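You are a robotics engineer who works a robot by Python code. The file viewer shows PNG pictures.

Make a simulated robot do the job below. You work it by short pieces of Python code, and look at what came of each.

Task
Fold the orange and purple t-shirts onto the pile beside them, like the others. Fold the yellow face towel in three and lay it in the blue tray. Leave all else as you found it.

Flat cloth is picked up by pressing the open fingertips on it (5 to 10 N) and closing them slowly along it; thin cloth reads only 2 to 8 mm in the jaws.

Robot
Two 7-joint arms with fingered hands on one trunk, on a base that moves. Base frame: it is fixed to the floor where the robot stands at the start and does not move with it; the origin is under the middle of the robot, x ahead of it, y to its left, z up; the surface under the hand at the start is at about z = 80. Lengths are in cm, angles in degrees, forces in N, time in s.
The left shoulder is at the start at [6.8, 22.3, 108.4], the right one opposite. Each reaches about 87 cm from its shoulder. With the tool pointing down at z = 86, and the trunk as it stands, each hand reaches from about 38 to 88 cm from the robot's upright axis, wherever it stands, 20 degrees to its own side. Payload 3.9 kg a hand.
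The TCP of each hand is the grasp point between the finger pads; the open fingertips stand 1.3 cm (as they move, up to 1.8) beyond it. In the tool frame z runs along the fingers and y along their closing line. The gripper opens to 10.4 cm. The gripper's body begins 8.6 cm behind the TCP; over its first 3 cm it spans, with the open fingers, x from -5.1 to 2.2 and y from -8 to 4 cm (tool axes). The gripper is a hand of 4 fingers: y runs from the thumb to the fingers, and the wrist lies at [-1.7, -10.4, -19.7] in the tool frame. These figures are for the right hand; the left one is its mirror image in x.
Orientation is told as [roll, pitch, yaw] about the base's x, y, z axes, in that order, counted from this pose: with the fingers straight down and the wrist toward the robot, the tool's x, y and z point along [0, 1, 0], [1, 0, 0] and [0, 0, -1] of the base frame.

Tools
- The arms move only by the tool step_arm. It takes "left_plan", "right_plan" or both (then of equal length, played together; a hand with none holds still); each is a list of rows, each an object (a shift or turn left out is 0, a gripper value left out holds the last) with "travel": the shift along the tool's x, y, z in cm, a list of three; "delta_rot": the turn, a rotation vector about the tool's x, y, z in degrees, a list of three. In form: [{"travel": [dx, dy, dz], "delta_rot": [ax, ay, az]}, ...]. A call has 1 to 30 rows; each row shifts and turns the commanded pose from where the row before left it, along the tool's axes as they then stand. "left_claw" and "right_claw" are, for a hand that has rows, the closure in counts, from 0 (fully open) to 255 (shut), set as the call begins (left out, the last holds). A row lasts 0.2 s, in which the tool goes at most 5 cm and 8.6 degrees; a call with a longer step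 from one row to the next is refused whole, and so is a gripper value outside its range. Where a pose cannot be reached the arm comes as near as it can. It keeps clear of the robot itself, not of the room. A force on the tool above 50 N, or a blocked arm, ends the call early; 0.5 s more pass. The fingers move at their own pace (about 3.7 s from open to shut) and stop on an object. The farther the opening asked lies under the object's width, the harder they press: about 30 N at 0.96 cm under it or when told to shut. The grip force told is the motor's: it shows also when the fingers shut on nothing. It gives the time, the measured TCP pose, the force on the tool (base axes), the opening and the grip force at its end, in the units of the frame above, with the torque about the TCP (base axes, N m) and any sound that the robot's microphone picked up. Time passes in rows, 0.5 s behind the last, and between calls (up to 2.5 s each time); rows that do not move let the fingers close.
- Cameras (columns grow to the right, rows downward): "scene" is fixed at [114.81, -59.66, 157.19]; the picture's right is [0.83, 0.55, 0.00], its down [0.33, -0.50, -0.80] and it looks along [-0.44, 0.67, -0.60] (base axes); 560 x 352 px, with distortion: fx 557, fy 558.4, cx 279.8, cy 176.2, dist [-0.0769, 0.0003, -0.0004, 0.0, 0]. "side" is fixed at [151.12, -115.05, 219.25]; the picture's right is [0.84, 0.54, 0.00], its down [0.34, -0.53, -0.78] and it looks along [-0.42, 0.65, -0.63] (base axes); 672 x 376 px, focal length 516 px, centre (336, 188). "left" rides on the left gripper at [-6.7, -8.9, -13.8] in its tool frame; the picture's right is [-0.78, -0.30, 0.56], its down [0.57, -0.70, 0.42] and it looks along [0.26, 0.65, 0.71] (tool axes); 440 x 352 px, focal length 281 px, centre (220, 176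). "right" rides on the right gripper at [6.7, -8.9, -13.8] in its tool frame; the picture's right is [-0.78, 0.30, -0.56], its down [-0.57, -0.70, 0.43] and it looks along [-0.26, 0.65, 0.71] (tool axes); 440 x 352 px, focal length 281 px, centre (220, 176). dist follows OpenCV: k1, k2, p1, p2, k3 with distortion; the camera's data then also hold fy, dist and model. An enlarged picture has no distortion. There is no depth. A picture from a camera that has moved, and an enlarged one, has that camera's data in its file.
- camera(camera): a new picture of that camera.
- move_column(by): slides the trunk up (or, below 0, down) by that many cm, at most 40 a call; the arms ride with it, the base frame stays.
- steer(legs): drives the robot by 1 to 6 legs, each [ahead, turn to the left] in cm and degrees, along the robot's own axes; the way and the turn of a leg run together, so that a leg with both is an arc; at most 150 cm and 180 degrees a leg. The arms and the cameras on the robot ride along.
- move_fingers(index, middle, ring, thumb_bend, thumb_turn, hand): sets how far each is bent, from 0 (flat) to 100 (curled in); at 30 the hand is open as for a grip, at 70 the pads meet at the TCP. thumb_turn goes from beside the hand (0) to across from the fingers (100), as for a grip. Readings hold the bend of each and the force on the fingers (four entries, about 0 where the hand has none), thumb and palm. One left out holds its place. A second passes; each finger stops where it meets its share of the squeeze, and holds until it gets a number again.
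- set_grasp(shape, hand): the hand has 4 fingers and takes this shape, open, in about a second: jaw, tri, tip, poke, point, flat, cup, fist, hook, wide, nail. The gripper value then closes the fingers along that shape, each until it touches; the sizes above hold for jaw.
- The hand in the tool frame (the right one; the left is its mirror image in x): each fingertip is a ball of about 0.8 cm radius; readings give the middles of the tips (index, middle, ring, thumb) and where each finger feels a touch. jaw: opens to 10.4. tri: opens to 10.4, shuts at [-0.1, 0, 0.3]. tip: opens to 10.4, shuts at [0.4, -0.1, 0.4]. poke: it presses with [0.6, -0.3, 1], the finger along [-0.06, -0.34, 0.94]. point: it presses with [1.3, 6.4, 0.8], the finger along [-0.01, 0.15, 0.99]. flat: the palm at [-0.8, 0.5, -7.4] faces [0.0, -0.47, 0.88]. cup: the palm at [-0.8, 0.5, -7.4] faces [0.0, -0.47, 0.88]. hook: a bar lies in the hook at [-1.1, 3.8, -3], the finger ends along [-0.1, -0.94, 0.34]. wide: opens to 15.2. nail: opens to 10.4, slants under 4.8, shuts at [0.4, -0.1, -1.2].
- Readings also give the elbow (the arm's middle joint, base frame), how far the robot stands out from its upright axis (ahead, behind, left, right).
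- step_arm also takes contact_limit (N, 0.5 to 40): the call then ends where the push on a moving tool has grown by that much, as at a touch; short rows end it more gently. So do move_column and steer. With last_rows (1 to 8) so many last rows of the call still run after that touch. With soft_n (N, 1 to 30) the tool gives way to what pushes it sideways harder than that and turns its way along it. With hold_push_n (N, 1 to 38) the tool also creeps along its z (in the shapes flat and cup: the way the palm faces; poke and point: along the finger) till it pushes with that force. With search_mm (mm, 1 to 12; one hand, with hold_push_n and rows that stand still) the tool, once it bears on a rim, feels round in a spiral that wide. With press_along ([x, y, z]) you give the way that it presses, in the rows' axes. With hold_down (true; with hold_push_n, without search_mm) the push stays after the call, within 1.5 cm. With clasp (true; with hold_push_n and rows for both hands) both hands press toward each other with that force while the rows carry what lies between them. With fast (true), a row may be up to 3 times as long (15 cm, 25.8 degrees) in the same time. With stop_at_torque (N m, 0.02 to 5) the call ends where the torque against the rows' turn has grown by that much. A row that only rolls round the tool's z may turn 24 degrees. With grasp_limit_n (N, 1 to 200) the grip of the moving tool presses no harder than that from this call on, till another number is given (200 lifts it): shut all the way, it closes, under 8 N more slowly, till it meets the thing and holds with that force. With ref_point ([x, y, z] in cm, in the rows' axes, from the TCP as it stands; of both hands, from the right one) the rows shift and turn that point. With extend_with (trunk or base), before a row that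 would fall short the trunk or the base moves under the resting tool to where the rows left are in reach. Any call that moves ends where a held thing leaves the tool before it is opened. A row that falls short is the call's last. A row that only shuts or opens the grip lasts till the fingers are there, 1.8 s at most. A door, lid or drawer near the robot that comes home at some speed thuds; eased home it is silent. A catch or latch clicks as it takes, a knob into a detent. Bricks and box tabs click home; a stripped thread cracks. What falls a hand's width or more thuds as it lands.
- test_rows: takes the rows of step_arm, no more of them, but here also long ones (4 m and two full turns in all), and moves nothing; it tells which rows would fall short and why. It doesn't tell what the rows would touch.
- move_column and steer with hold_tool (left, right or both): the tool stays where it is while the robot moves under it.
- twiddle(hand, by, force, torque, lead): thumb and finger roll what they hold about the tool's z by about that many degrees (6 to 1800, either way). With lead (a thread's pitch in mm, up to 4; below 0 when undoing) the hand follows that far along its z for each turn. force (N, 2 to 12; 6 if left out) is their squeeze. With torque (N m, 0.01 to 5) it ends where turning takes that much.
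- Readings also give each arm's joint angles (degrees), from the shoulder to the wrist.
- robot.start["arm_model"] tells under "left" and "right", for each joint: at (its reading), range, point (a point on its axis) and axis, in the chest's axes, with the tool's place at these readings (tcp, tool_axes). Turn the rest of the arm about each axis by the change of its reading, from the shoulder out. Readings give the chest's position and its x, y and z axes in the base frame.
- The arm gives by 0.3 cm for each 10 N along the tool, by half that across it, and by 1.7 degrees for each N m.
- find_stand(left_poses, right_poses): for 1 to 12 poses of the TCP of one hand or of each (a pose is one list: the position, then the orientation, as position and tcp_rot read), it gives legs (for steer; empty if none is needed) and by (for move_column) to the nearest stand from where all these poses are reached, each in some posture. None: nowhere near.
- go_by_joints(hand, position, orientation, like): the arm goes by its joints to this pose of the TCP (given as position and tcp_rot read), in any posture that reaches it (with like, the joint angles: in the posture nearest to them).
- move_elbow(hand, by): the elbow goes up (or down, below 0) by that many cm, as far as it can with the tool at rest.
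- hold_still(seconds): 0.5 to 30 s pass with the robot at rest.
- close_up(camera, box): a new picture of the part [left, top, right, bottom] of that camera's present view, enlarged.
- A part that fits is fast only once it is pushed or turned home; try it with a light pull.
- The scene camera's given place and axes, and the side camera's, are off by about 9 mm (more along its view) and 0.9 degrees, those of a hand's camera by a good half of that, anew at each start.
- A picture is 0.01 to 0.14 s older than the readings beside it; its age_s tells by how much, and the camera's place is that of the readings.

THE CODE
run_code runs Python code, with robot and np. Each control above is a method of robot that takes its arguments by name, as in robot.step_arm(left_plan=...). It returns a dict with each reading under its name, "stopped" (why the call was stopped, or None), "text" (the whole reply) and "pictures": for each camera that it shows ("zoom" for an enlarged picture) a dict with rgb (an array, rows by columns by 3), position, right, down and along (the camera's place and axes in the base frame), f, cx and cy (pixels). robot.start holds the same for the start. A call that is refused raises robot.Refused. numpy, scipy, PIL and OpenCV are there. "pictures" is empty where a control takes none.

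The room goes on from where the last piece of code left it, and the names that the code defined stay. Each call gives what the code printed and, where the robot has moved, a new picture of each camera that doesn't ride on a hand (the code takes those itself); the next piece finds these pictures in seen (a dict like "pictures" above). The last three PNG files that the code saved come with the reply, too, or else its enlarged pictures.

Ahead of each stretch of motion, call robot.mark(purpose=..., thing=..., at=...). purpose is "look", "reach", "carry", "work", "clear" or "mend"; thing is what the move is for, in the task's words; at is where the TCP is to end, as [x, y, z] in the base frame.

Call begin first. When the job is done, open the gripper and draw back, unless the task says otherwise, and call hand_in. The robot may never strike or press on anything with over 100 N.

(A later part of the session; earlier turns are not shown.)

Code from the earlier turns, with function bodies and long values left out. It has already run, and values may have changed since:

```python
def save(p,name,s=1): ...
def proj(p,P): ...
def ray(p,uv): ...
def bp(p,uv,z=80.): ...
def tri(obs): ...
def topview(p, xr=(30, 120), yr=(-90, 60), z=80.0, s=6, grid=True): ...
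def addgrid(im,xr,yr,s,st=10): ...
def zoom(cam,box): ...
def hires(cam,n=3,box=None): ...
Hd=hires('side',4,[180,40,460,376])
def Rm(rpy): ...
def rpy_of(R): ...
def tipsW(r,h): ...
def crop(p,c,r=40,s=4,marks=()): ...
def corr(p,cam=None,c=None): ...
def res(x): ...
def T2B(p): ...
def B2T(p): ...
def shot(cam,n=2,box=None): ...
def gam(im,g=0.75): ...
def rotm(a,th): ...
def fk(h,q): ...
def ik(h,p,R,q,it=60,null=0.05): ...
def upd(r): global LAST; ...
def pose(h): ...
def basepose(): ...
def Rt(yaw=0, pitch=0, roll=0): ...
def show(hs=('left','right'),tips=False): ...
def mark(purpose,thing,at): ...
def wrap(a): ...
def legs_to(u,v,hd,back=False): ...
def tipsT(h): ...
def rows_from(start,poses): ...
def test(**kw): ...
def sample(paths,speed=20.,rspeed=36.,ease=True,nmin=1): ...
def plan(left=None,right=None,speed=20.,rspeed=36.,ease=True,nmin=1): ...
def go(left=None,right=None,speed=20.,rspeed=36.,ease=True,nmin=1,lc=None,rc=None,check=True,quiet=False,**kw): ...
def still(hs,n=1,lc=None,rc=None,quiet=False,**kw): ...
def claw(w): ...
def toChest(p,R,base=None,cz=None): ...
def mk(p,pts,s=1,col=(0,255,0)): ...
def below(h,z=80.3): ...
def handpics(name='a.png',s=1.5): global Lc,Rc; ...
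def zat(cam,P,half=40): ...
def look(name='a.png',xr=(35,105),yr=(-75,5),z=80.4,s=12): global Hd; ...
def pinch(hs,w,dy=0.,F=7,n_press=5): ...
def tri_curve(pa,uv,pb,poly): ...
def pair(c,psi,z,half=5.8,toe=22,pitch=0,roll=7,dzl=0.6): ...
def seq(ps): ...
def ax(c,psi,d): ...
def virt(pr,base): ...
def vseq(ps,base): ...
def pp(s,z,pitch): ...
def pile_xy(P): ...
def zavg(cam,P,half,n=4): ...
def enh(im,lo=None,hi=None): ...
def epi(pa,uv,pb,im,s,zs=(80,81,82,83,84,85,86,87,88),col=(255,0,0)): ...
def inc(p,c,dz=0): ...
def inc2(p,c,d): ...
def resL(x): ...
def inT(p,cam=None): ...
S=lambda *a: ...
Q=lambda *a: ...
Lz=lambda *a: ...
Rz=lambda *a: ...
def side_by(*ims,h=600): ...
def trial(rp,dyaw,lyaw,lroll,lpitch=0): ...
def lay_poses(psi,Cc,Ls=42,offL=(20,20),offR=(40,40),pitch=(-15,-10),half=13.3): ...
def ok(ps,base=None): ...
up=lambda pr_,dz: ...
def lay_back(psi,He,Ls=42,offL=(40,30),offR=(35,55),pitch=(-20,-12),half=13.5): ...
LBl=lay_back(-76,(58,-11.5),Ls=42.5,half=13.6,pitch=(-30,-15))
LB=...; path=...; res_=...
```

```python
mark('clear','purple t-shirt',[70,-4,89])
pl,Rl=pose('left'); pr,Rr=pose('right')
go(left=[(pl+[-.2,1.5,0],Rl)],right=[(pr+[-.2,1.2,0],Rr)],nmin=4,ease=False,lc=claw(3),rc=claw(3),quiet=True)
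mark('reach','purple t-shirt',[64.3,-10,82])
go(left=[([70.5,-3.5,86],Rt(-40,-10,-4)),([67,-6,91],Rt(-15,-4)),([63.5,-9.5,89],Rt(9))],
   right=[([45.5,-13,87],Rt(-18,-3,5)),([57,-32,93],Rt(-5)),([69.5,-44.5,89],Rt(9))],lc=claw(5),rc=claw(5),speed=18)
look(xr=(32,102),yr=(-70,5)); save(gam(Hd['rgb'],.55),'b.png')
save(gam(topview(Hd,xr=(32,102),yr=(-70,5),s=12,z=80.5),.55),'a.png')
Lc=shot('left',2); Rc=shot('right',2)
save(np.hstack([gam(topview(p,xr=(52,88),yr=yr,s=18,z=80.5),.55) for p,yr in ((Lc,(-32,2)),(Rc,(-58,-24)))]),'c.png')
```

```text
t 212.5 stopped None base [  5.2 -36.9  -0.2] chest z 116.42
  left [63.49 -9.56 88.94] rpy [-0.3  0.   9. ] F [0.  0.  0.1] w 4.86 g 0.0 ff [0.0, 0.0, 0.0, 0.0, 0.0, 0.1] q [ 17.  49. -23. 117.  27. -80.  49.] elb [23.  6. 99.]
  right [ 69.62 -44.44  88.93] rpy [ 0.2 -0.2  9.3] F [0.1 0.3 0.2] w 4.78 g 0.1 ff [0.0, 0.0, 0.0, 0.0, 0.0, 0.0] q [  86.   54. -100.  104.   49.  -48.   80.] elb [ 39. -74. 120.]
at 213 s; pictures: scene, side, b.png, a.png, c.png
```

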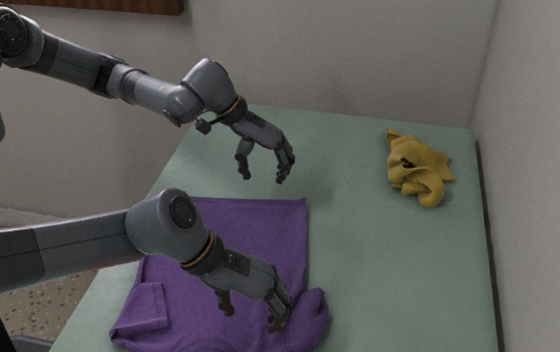

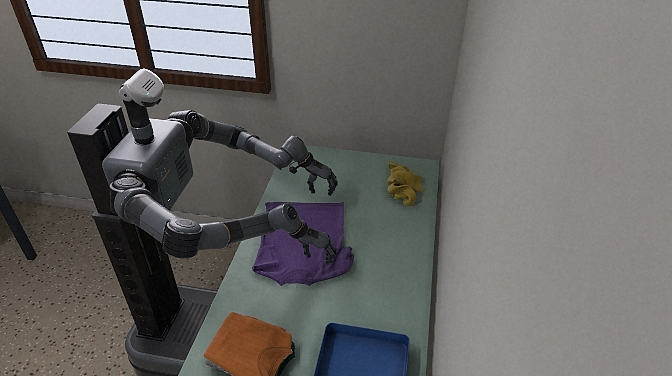

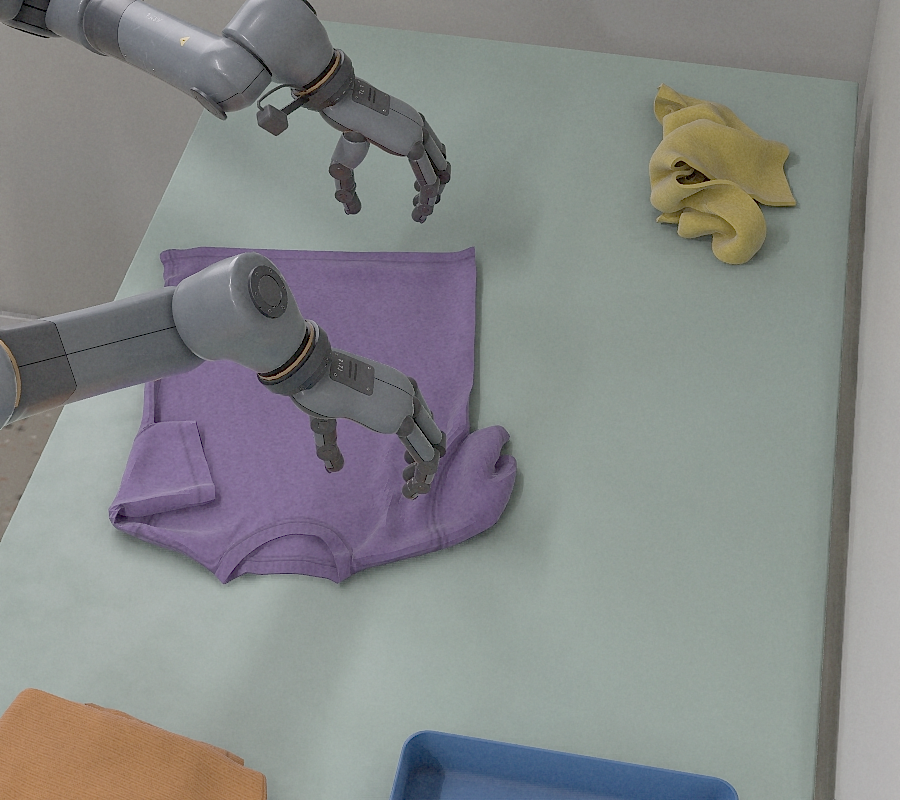

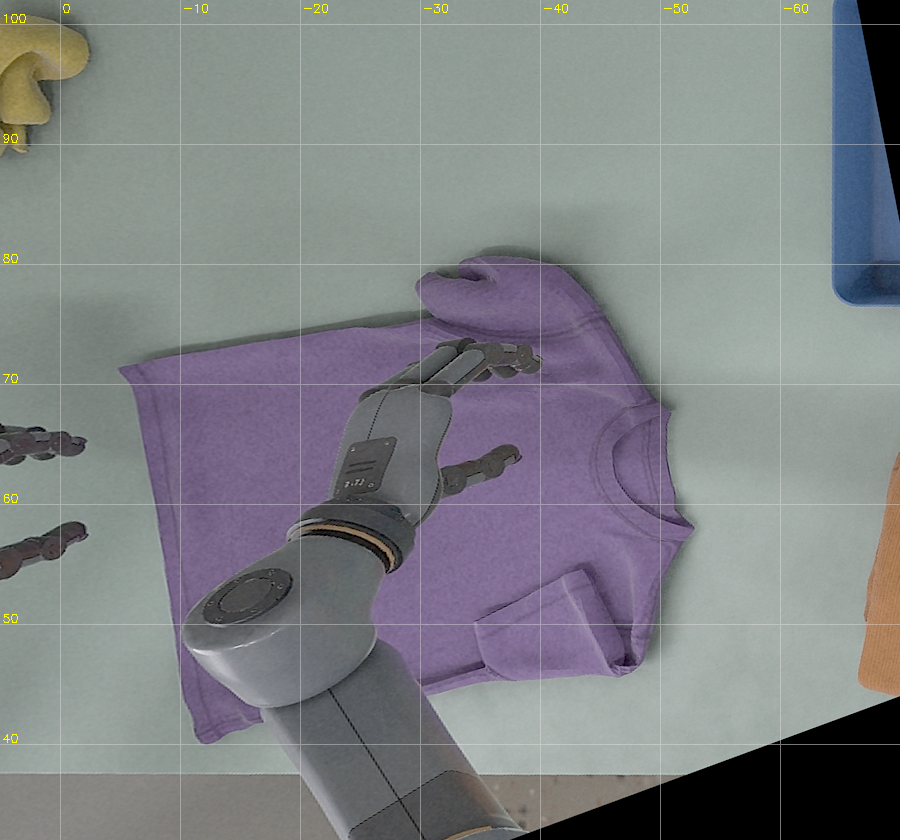

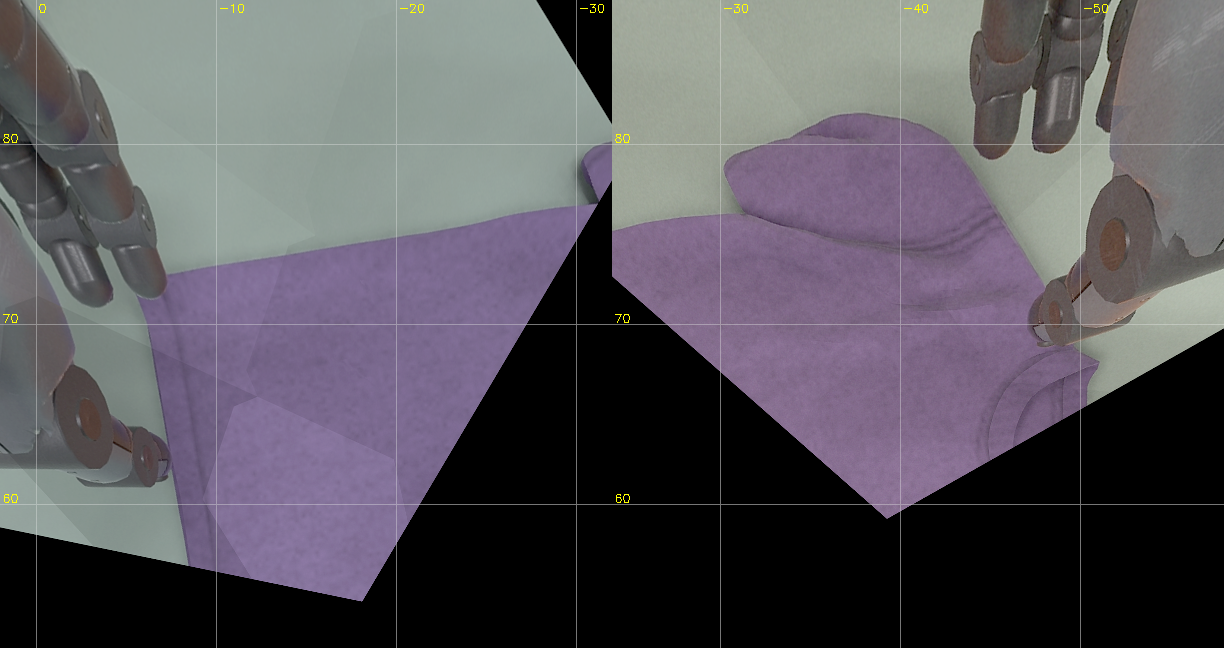

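```python
go(left=[([64.9,-10.1,82.2],Rt(9))],right=[([70.3,-44.5,81.7],Rt(9))],speed=10,quiet=True)
pinch(('left','right'),5,dy=0)
SP=np.linalg.norm(pose('left')[0][:2]-pose('right')[0][:2]); print(SP)
def lat_pair(c,ang,z,pitch,span,dzl=.5,roll=0):
    return pair(c,ang,z,half=span/2,toe=0,pitch=pitch,roll=roll,dzl=dzl)
mark('work','purple t-shirt',[90,-17,115])
go(**seq([lat_pair([72,-28],7,95,-12,SP+.2)]),speed=14)
Rc=shot('right',1); Lc=shot('left',1); save(side_by(gam(Lc['rgb'],.55),gam(Rc['rgb'],.55),h=540),'c.png')
save(gam(shot('scene',2)['rgb'],.55),'a.png')
```

```text
left pressed [ 64.93 -10.02  81.81] [-0.3 -0.1  7.9]
right pressed [ 70.26 -44.5   81.17] [0.1 0.4 6.1]
t 219.8 stopped None base [  5.2 -36.9  -0.2] chest z 116.66
  left [ 64.89 -10.09  81.85] rpy [ 0.1 -0.5  8.9] F [-0.7 -1.5  7.2] w 0.0 g 30.1 ff [0.0, 0.0, 0.1, 0.0, 0.0, 0.0] q [ 16.  45. -29. 107.  20. -71.  50.] elb [23.  4. 97.]
     tips [[-0.73, 0.5, 0.43], [1.08, 0.5, 0.34], [2.94, 0.05, 0.03], [0.16, -1.29, 0.31]] [68.0, 70.0, 72.0, 69.0, 100.0]
  right [ 70.21 -44.43  81.28] rpy [0.1 0.  8.8] F [-0.1  0.8  6.8] w 0.0 g 29.8 ff [0.0, 0.0, 0.1, 0.0, 0.1, 0.0] q [  78.   48. -102.   94.   40.  -44.   84.] elb [ 40. -72. 116.]
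     tips [[0.73, 0.42, 0.41], [-1.15, 0.56, 0.42], [-2.95, 0.08, -0.01], [-0.15, -1.15, 0.36]] [69.0, 70.0, 71.0, 70.0, 100.0]
34.75291354692438
t 221.7 stopped None base [  5.2 -36.9  -0.2] chest z 116.48
  left [ 69.98 -10.55  94.94] rpy [  0.3 -11.6   6.9] F [-0.3  0.1 -1.1] w 0.0 g 30.2 ff [0.0, 0.0, 0.1, 0.1, 0.0, 0.1] q [ 26.  46. -24. 111.  21. -75.  47.] elb [27.  5. 99.]
  right [ 74.23 -45.29  94.45] rpy [  0.1 -12.    6.8] F [ 0.   0.1 -0.5] w 0.0 g 29.7 ff [0.1, 0.0, 0.1, 0.0, 0.0, 0.0] q [ 84.  56. -96. 102.  37. -48.  86.] elb [ 38. -75. 120.]
at 222 s; pictures: scene, side, c.png, a.png
```

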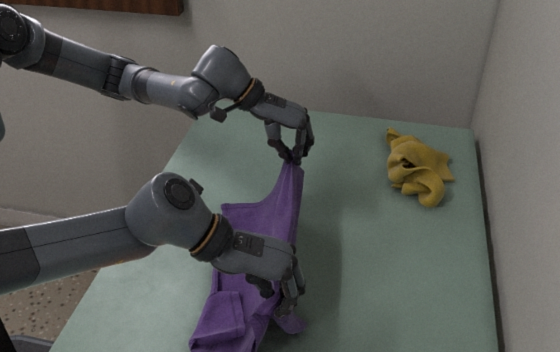

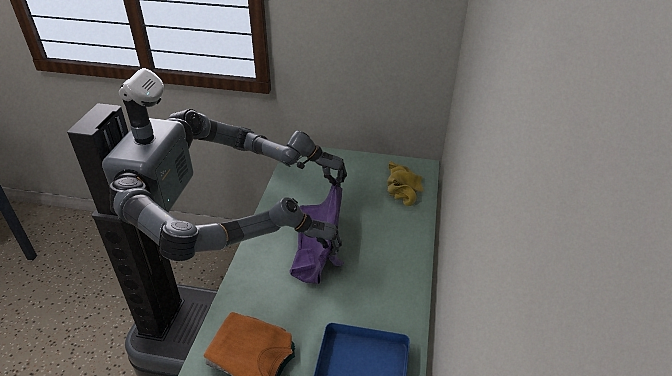

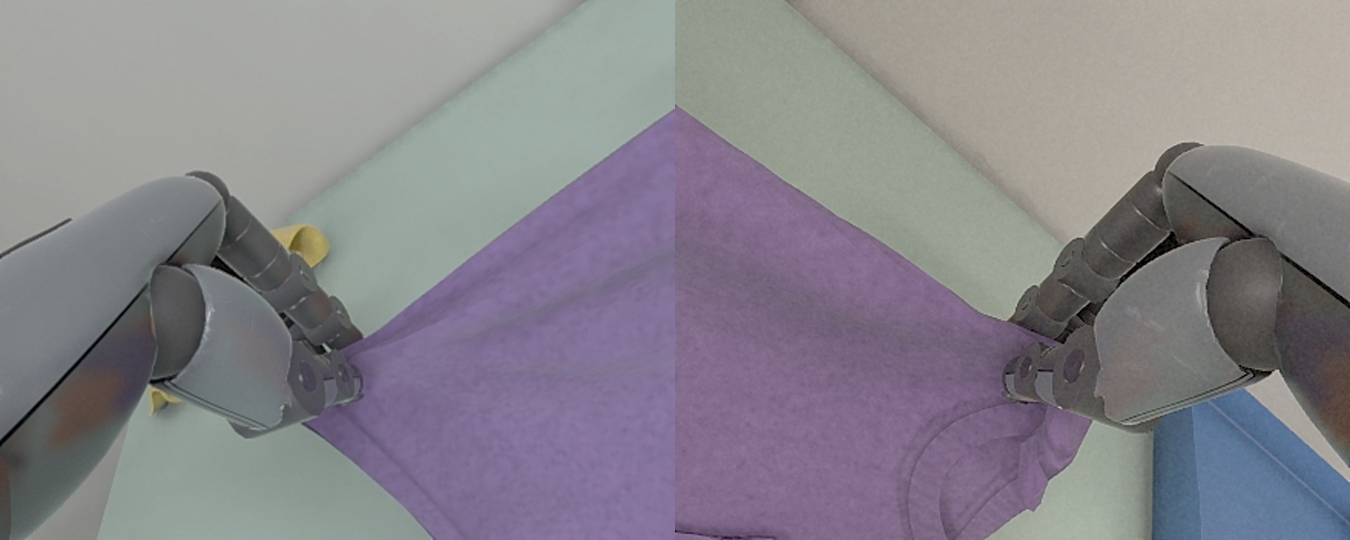

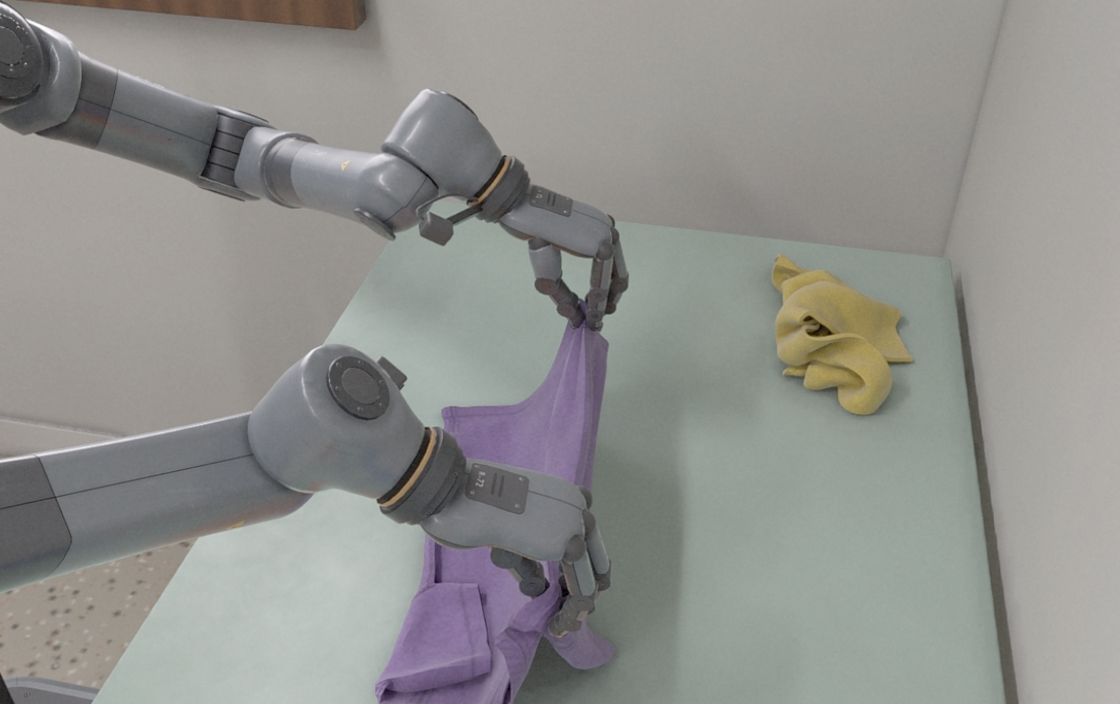

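```python
go(**seq([lat_pair([91,-34,],0,115.5,-42,SP+.4)]),speed=16)
upd(robot.hold_still(seconds=.5))
save(gam(shot('scene',2)['rgb'],.55),'a.png')
save(gam(zat('side',[90,-36,98],100)['rgb'],.55),'b.png',2)
Rc=shot('right',1); Lc=shot('left',1); save(side_by(gam(Lc['rgb'],.55),gam(Rc['rgb'],.55),h=540),'c.png')
```

```text
t 225.4 stopped None base [  5.2 -36.9  -0.2] chest z 116.47
  left [ 90.99 -16.37 116.13] rpy [ -0.7 -42.1   0.4] F [-0.4  0.1 -3.4] w 0.0 g 30.0 ff [0.0, 0.0, 0.0, 0.0, 0.0, 0.0] q [ 61.  34. -29.  70.  10. -44.  43.] elb [ 40.  -5. 109.]
  right [ 91.05 -51.45 115.47] rpy [ -0.2 -42.1   0.3] F [-0.  -1.1 -1.3] w 0.0 g 29.8 ff [0.0, 0.0, 0.0, 0.1, 0.0, 0.0] q [ 89.  50. -89.  71.  18. -36.  91.] elb [ 40. -71. 122.]
at 227 s; pictures: scene, side, a.png, b.png, c.png
```

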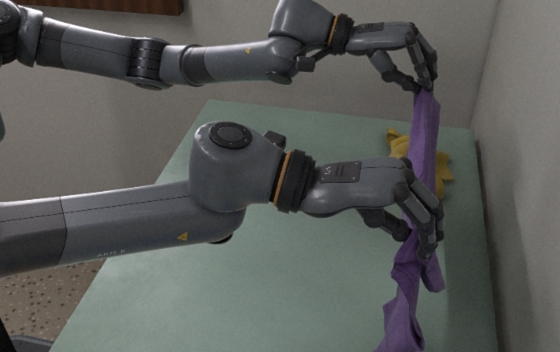

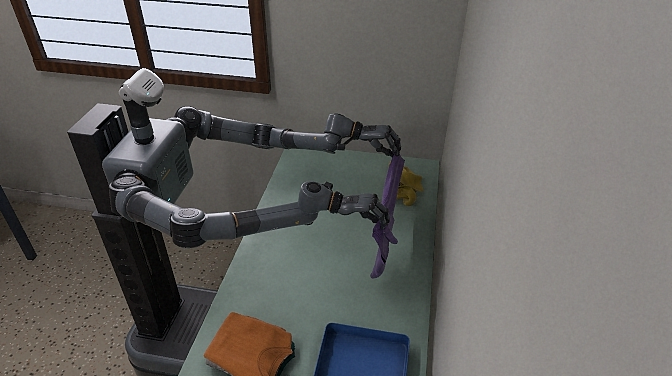

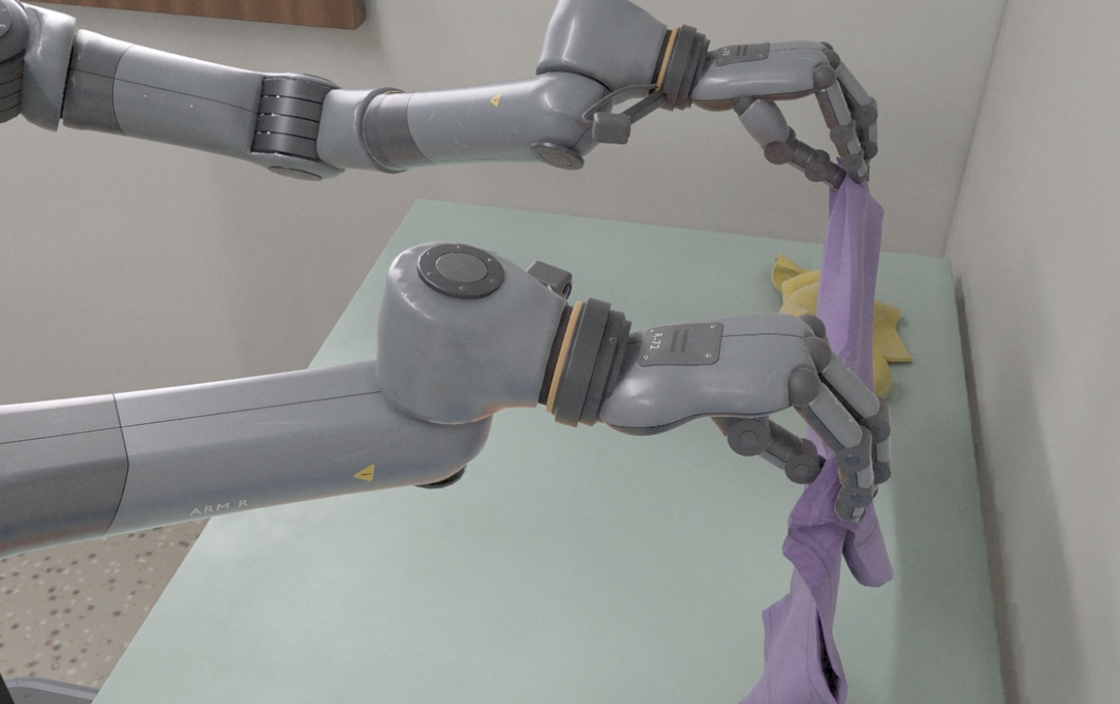

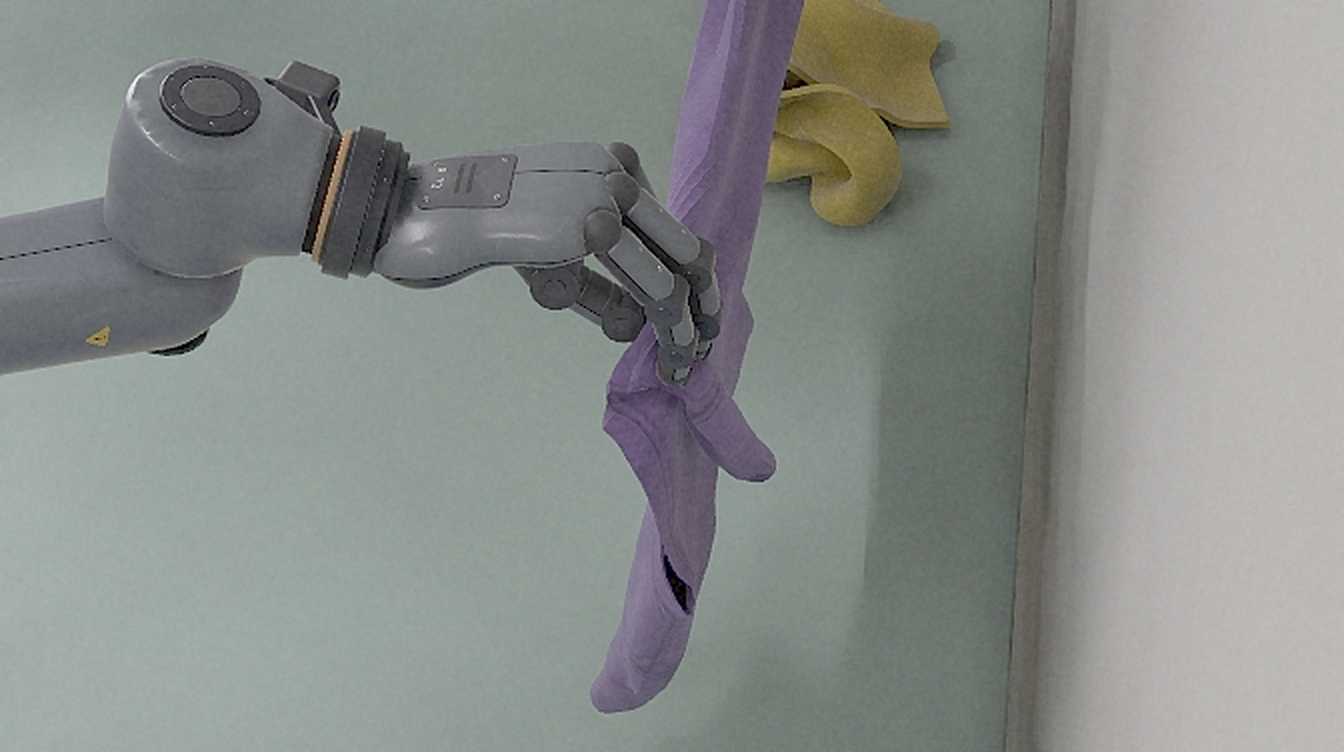

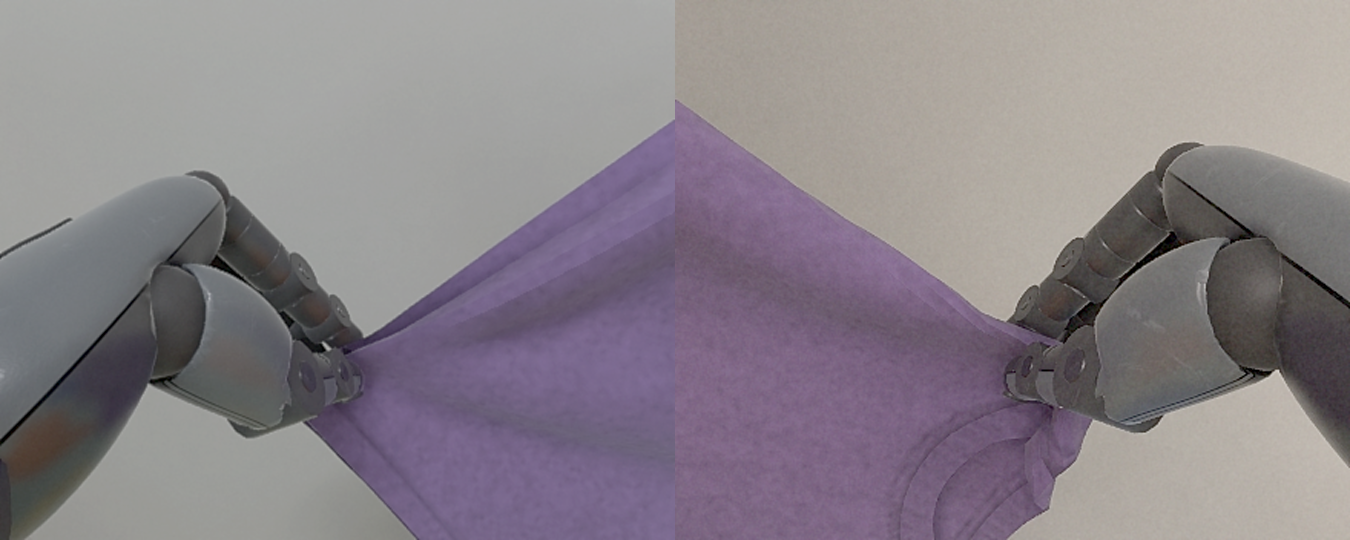

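```python
Zq=zavg('side',[91,-49,101],45,3); save(enh(Zq['rgb']),'a.png',2)
Zp=zavg('scene',[91,-49,108],70,3); save(enh(Zp['rgb']),'b.png',2.2)
Rc=shot('right',2); save(gam(Rc['rgb'],.55),'c.png',1.2)
```

```text
at 227 s; pictures: a.png, b.png, c.png
```

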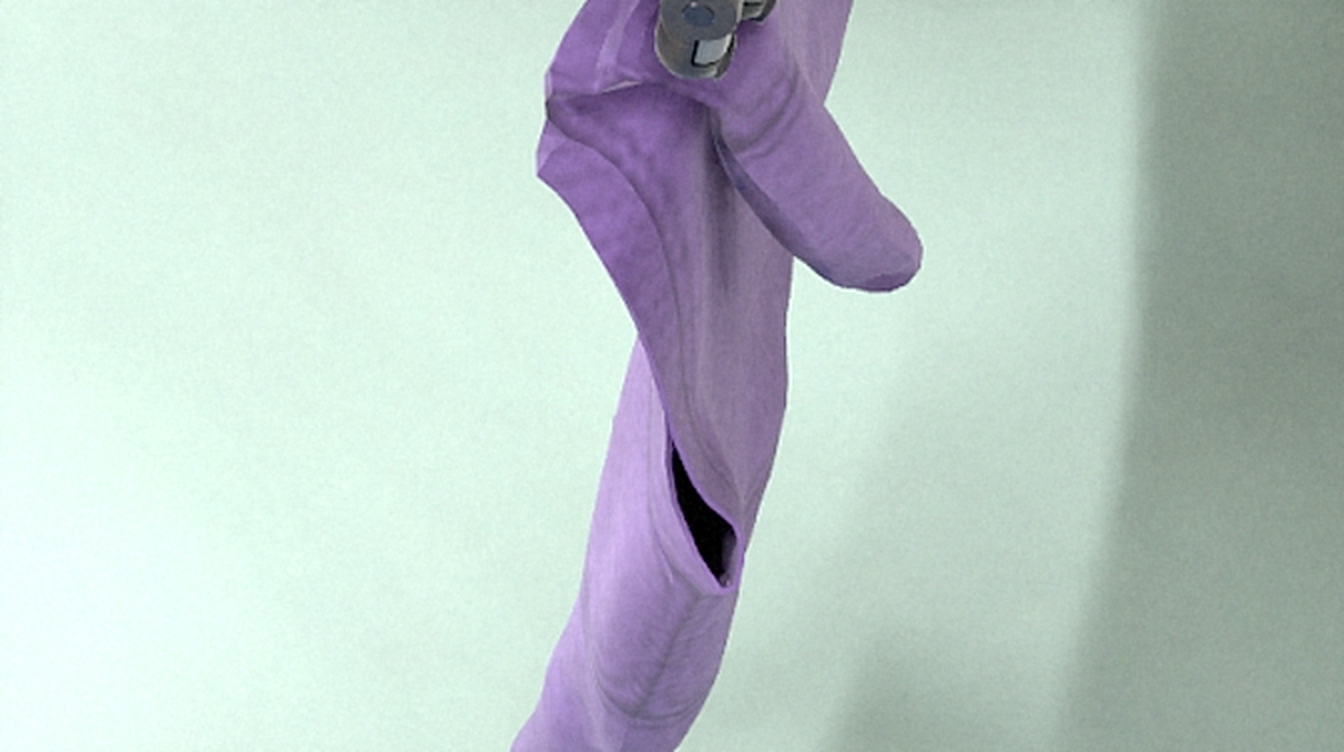

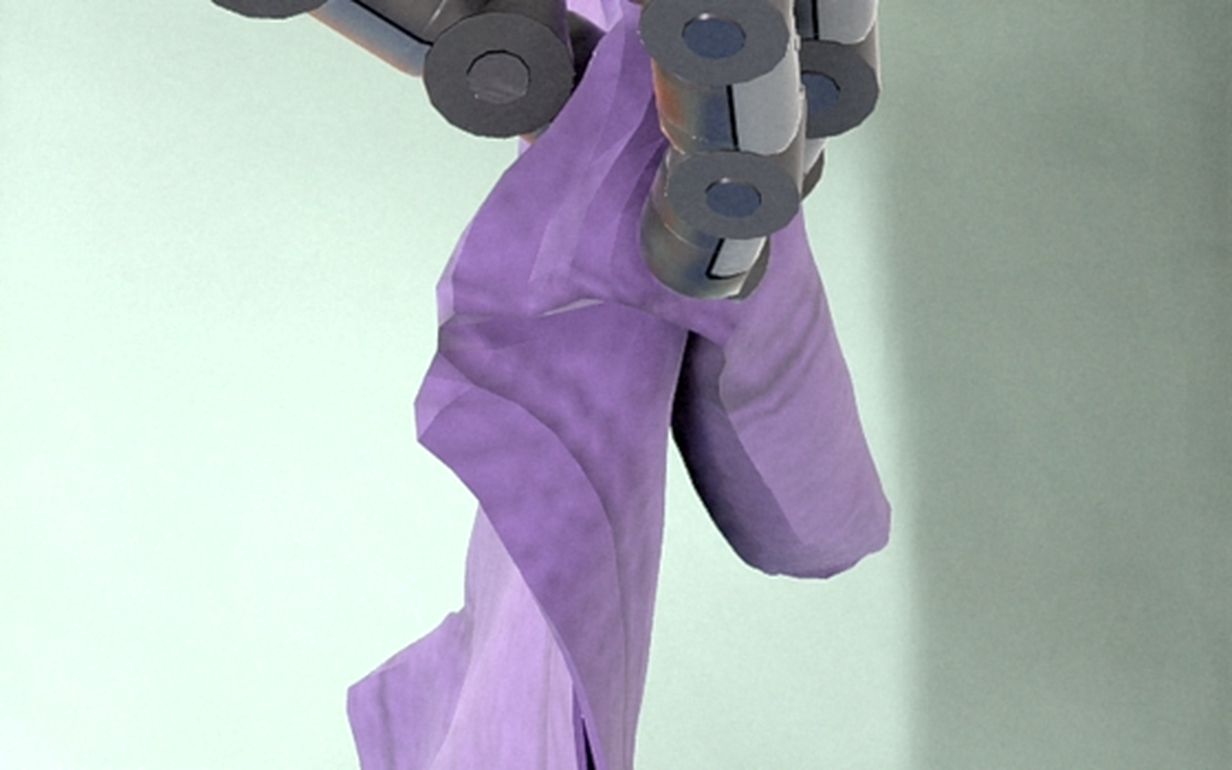

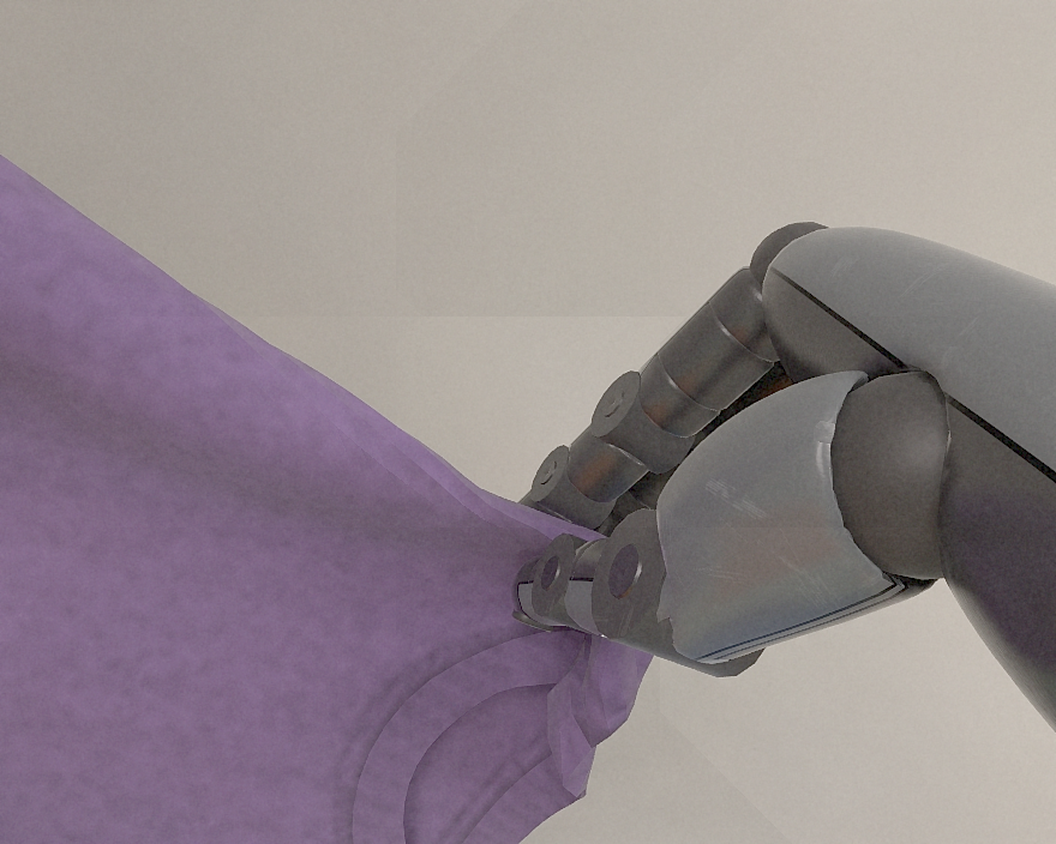

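```python
def shake(deltas,hs=('left','right')):
    a={}
    for h in hs:
        p,R=pose(h); a[h+'_plan']=[dict(travel=[float(x) for x in R.T@np.array(d,float)]) for d in deltas]
    t=robot.test_rows(**a)['text']
    if not t.startswith('every'): print(t); return
    r=upd(robot.step_arm(**a,fast=True)); show(hs)
mark('work','purple t-shirt',[90,-16.4,117])
shake([(-5,0,6),(-5,0,6),(0,0,0),(8,0,-11),(0,0,0),(-8,0,11),(0,0,0),(9,0,-11),(0,0,0),(0,0,0)])
upd(robot.hold_still(seconds=1.0))
save(gam(shot('scene',2)['rgb'],.55),'a.png')
save(gam(zat('side',[90,-40,98],80)['rgb'],.55),'b.png',2)
```

```text
t 229.6 stopped None base [  5.2 -36.9  -0.2] chest z 116.47
  left [ 90.51 -16.34 116.58] rpy [ -0.3 -41.8   0.2] F [ 0.1  0.2 -4. ] w 0.0 g 29.4 ff [0.0, 0.0, 0.1, 0.0, 0.0, 0.0] q [ 61.  35. -30.  73.  11. -46.  43.] elb [ 40.  -4. 109.]
  right [ 90.55 -51.5  115.94] rpy [ -0.6 -41.7   0.5] F [ 0.8 -1.2 -1.7] w 0.0 g 30.0 ff [0.1, 0.0, 0.0, 0.0, 0.0, 0.0] q [ 91.  52. -89.  74.  19. -38.  91.] elb [ 40. -72. 123.]
at 232 s; pictures: scene, side, a.png, b.png
```

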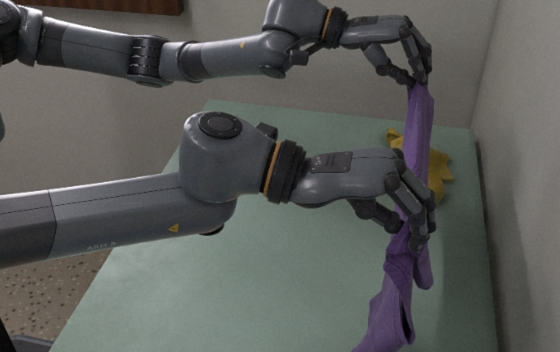

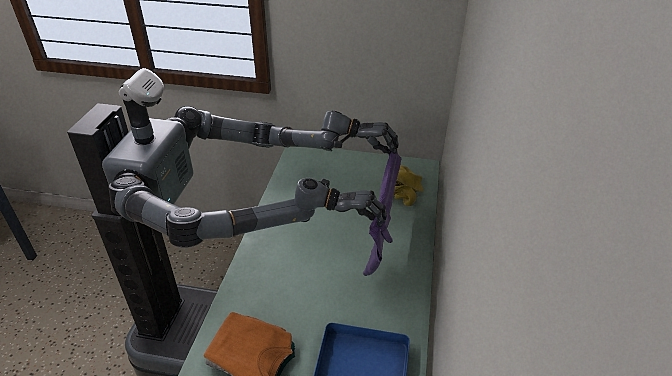

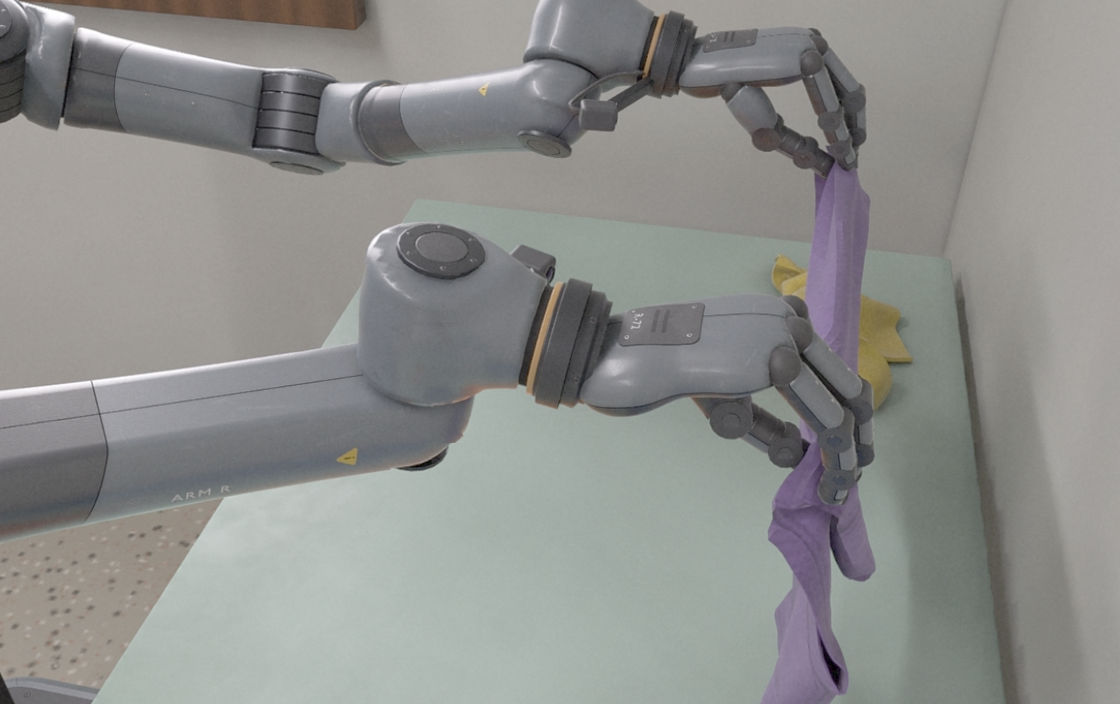

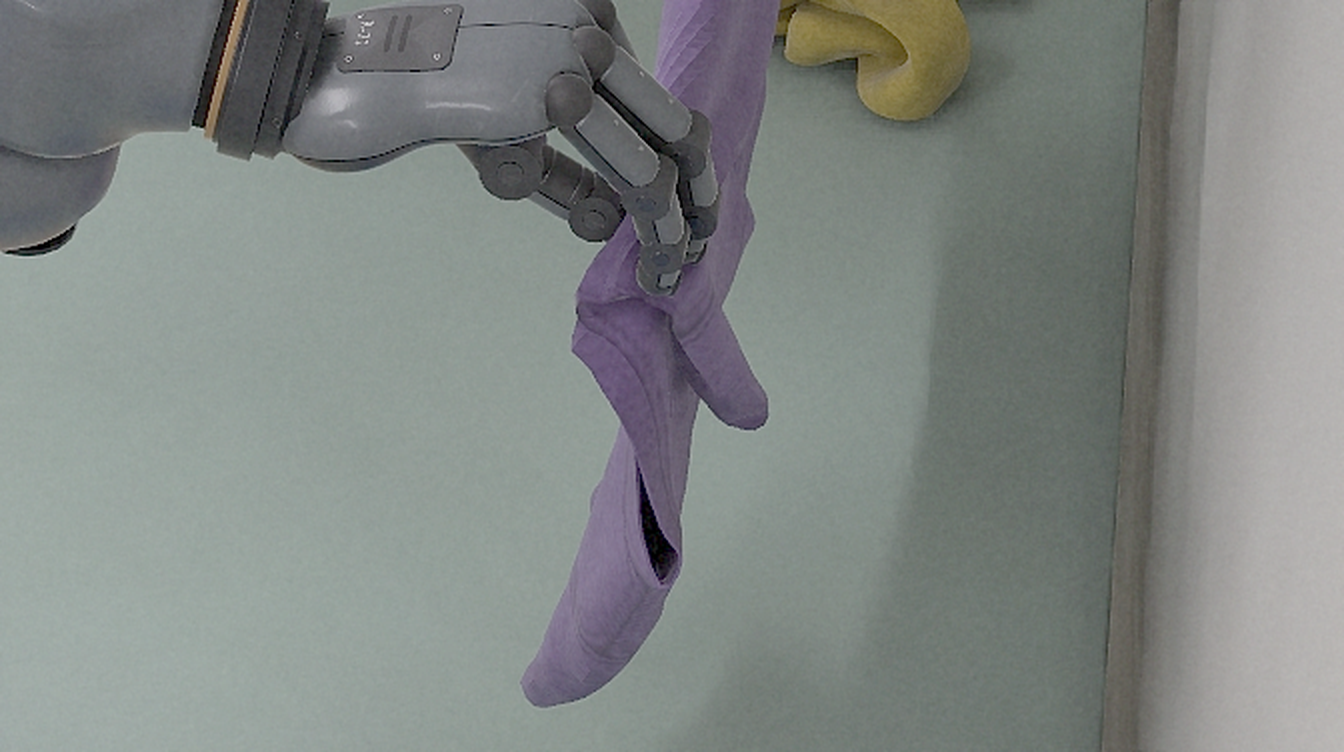

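```python
Zq=zavg('side',[88,-47,90],40,3); save(enh(Zq['rgb']),'a.png',2)
Z80=zat('side',[90,-40,98],80)
def onv(p,uv,v):
    d=ray(p,uv); return p['position']+d*(v-p['position'][1])/d[1]
for uv in [(545,705),(665,582),(750,428),(537,495)]:
    print(uv,[np.round(onv(Z80,np.array(uv)/2,v),1) for v in (-40,-46,-50,-56)])
```

```text
(545, 705) [array([ 85.8, -40. ,  77.5]), array([ 86.4, -46. ,  84.3]), array([ 86.7, -50. ,  88.9]), array([ 87.3, -56. ,  95.8])]
(665, 582) [array([ 90.4, -40. ,  86.1]), array([ 90.8, -46. ,  92.6]), array([ 91. , -50. ,  96.9]), array([ 91.4, -56. , 103.3])]
(750, 428) [array([ 93.3, -40. ,  95.7]), array([ 93.5, -46. , 101.7]), array([ 93.6, -50. , 105.7]), array([ 93.8, -56. , 111.7])]
(537, 495) [array([ 84.9, -40. ,  90.2]), array([ 85.5, -46. ,  96.4]), array([ 85.9, -50. , 100.6]), array([ 86.5, -56. , 106.9])]
at 234 s; pictures: a.png
```

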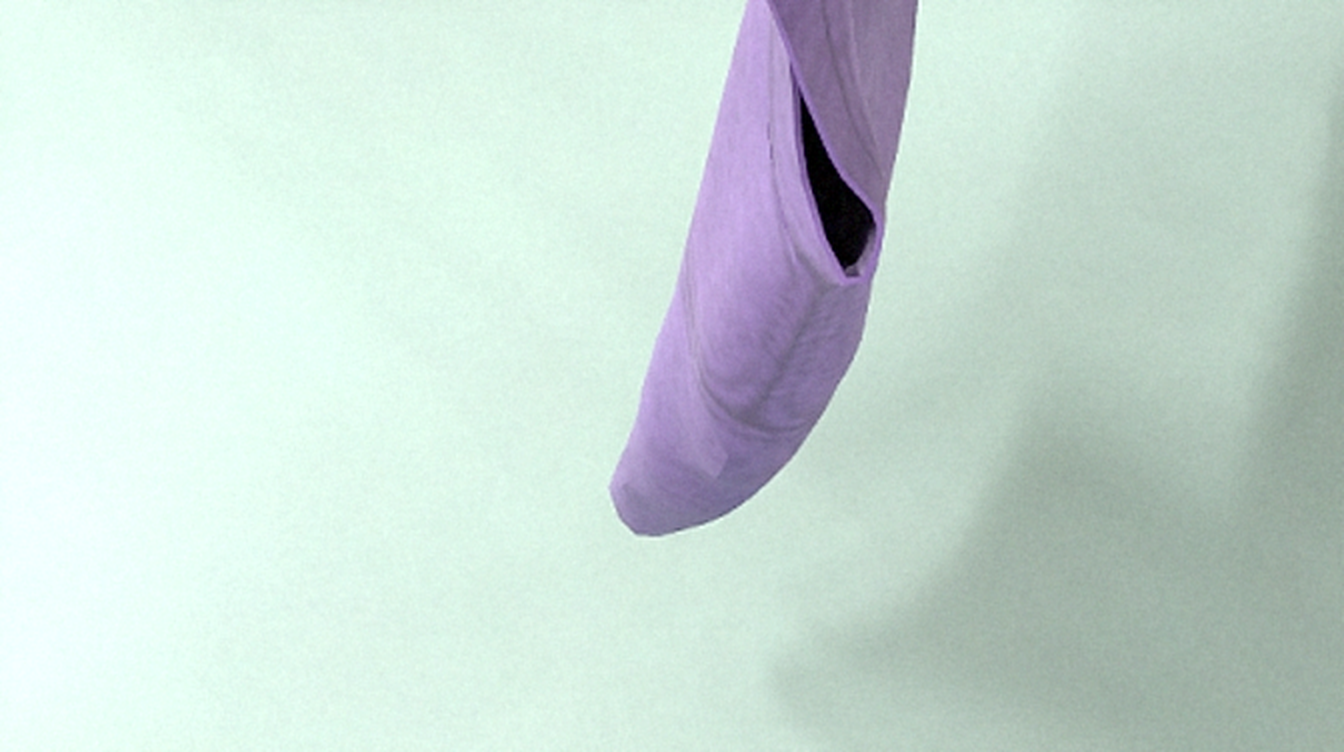

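```python
mark('work','purple t-shirt',[52.8,-16.4,82.8])
P=lambda u,z,pt:lat_pair([u,-34],0,z,pt,SP+.5)
go(**seq([P(94,113.3,-45),P(84,110.3,-40),P(72,100.5,-31),P(61,88.5,-24),P(52.8,82.3,-20)]),speed=15)
look(xr=(40,100),yr=(-66,-4)); save(gam(Hd['rgb'],.55),'b.png')
save(gam(topview(Hd,xr=(40,100),yr=(-66,-4),s=15,z=80.6),.55),'a.png')
```

```text
t 239.0 stopped None base [  5.2 -36.9  -0.2] chest z 116.41
  left [ 52.67 -16.41  82.9 ] rpy [ -0.  -19.9   0. ] F [-0.4 -0.2 -1.4] w 0.0 g 30.1 ff [0.0, 0.1, 0.1, 0.1, 0.0, 0.0] q [-14.  46. -32. 132. -18. -54.  60.] elb [ 8.  5. 95.]
  right [ 52.76 -51.57  82.45] rpy [  0.3 -19.6  -0.1] F [ 0.1 -0.3 -0.1] w 0.0 g 29.6 ff [0.1, 0.0, 0.0, 0.0, 0.0, 0.0] q [  55.   73. -104.  132.  -17.  -69.  116.] elb [ 29. -83. 113.]
at 239 s; pictures: scene, side, b.png, a.png
```

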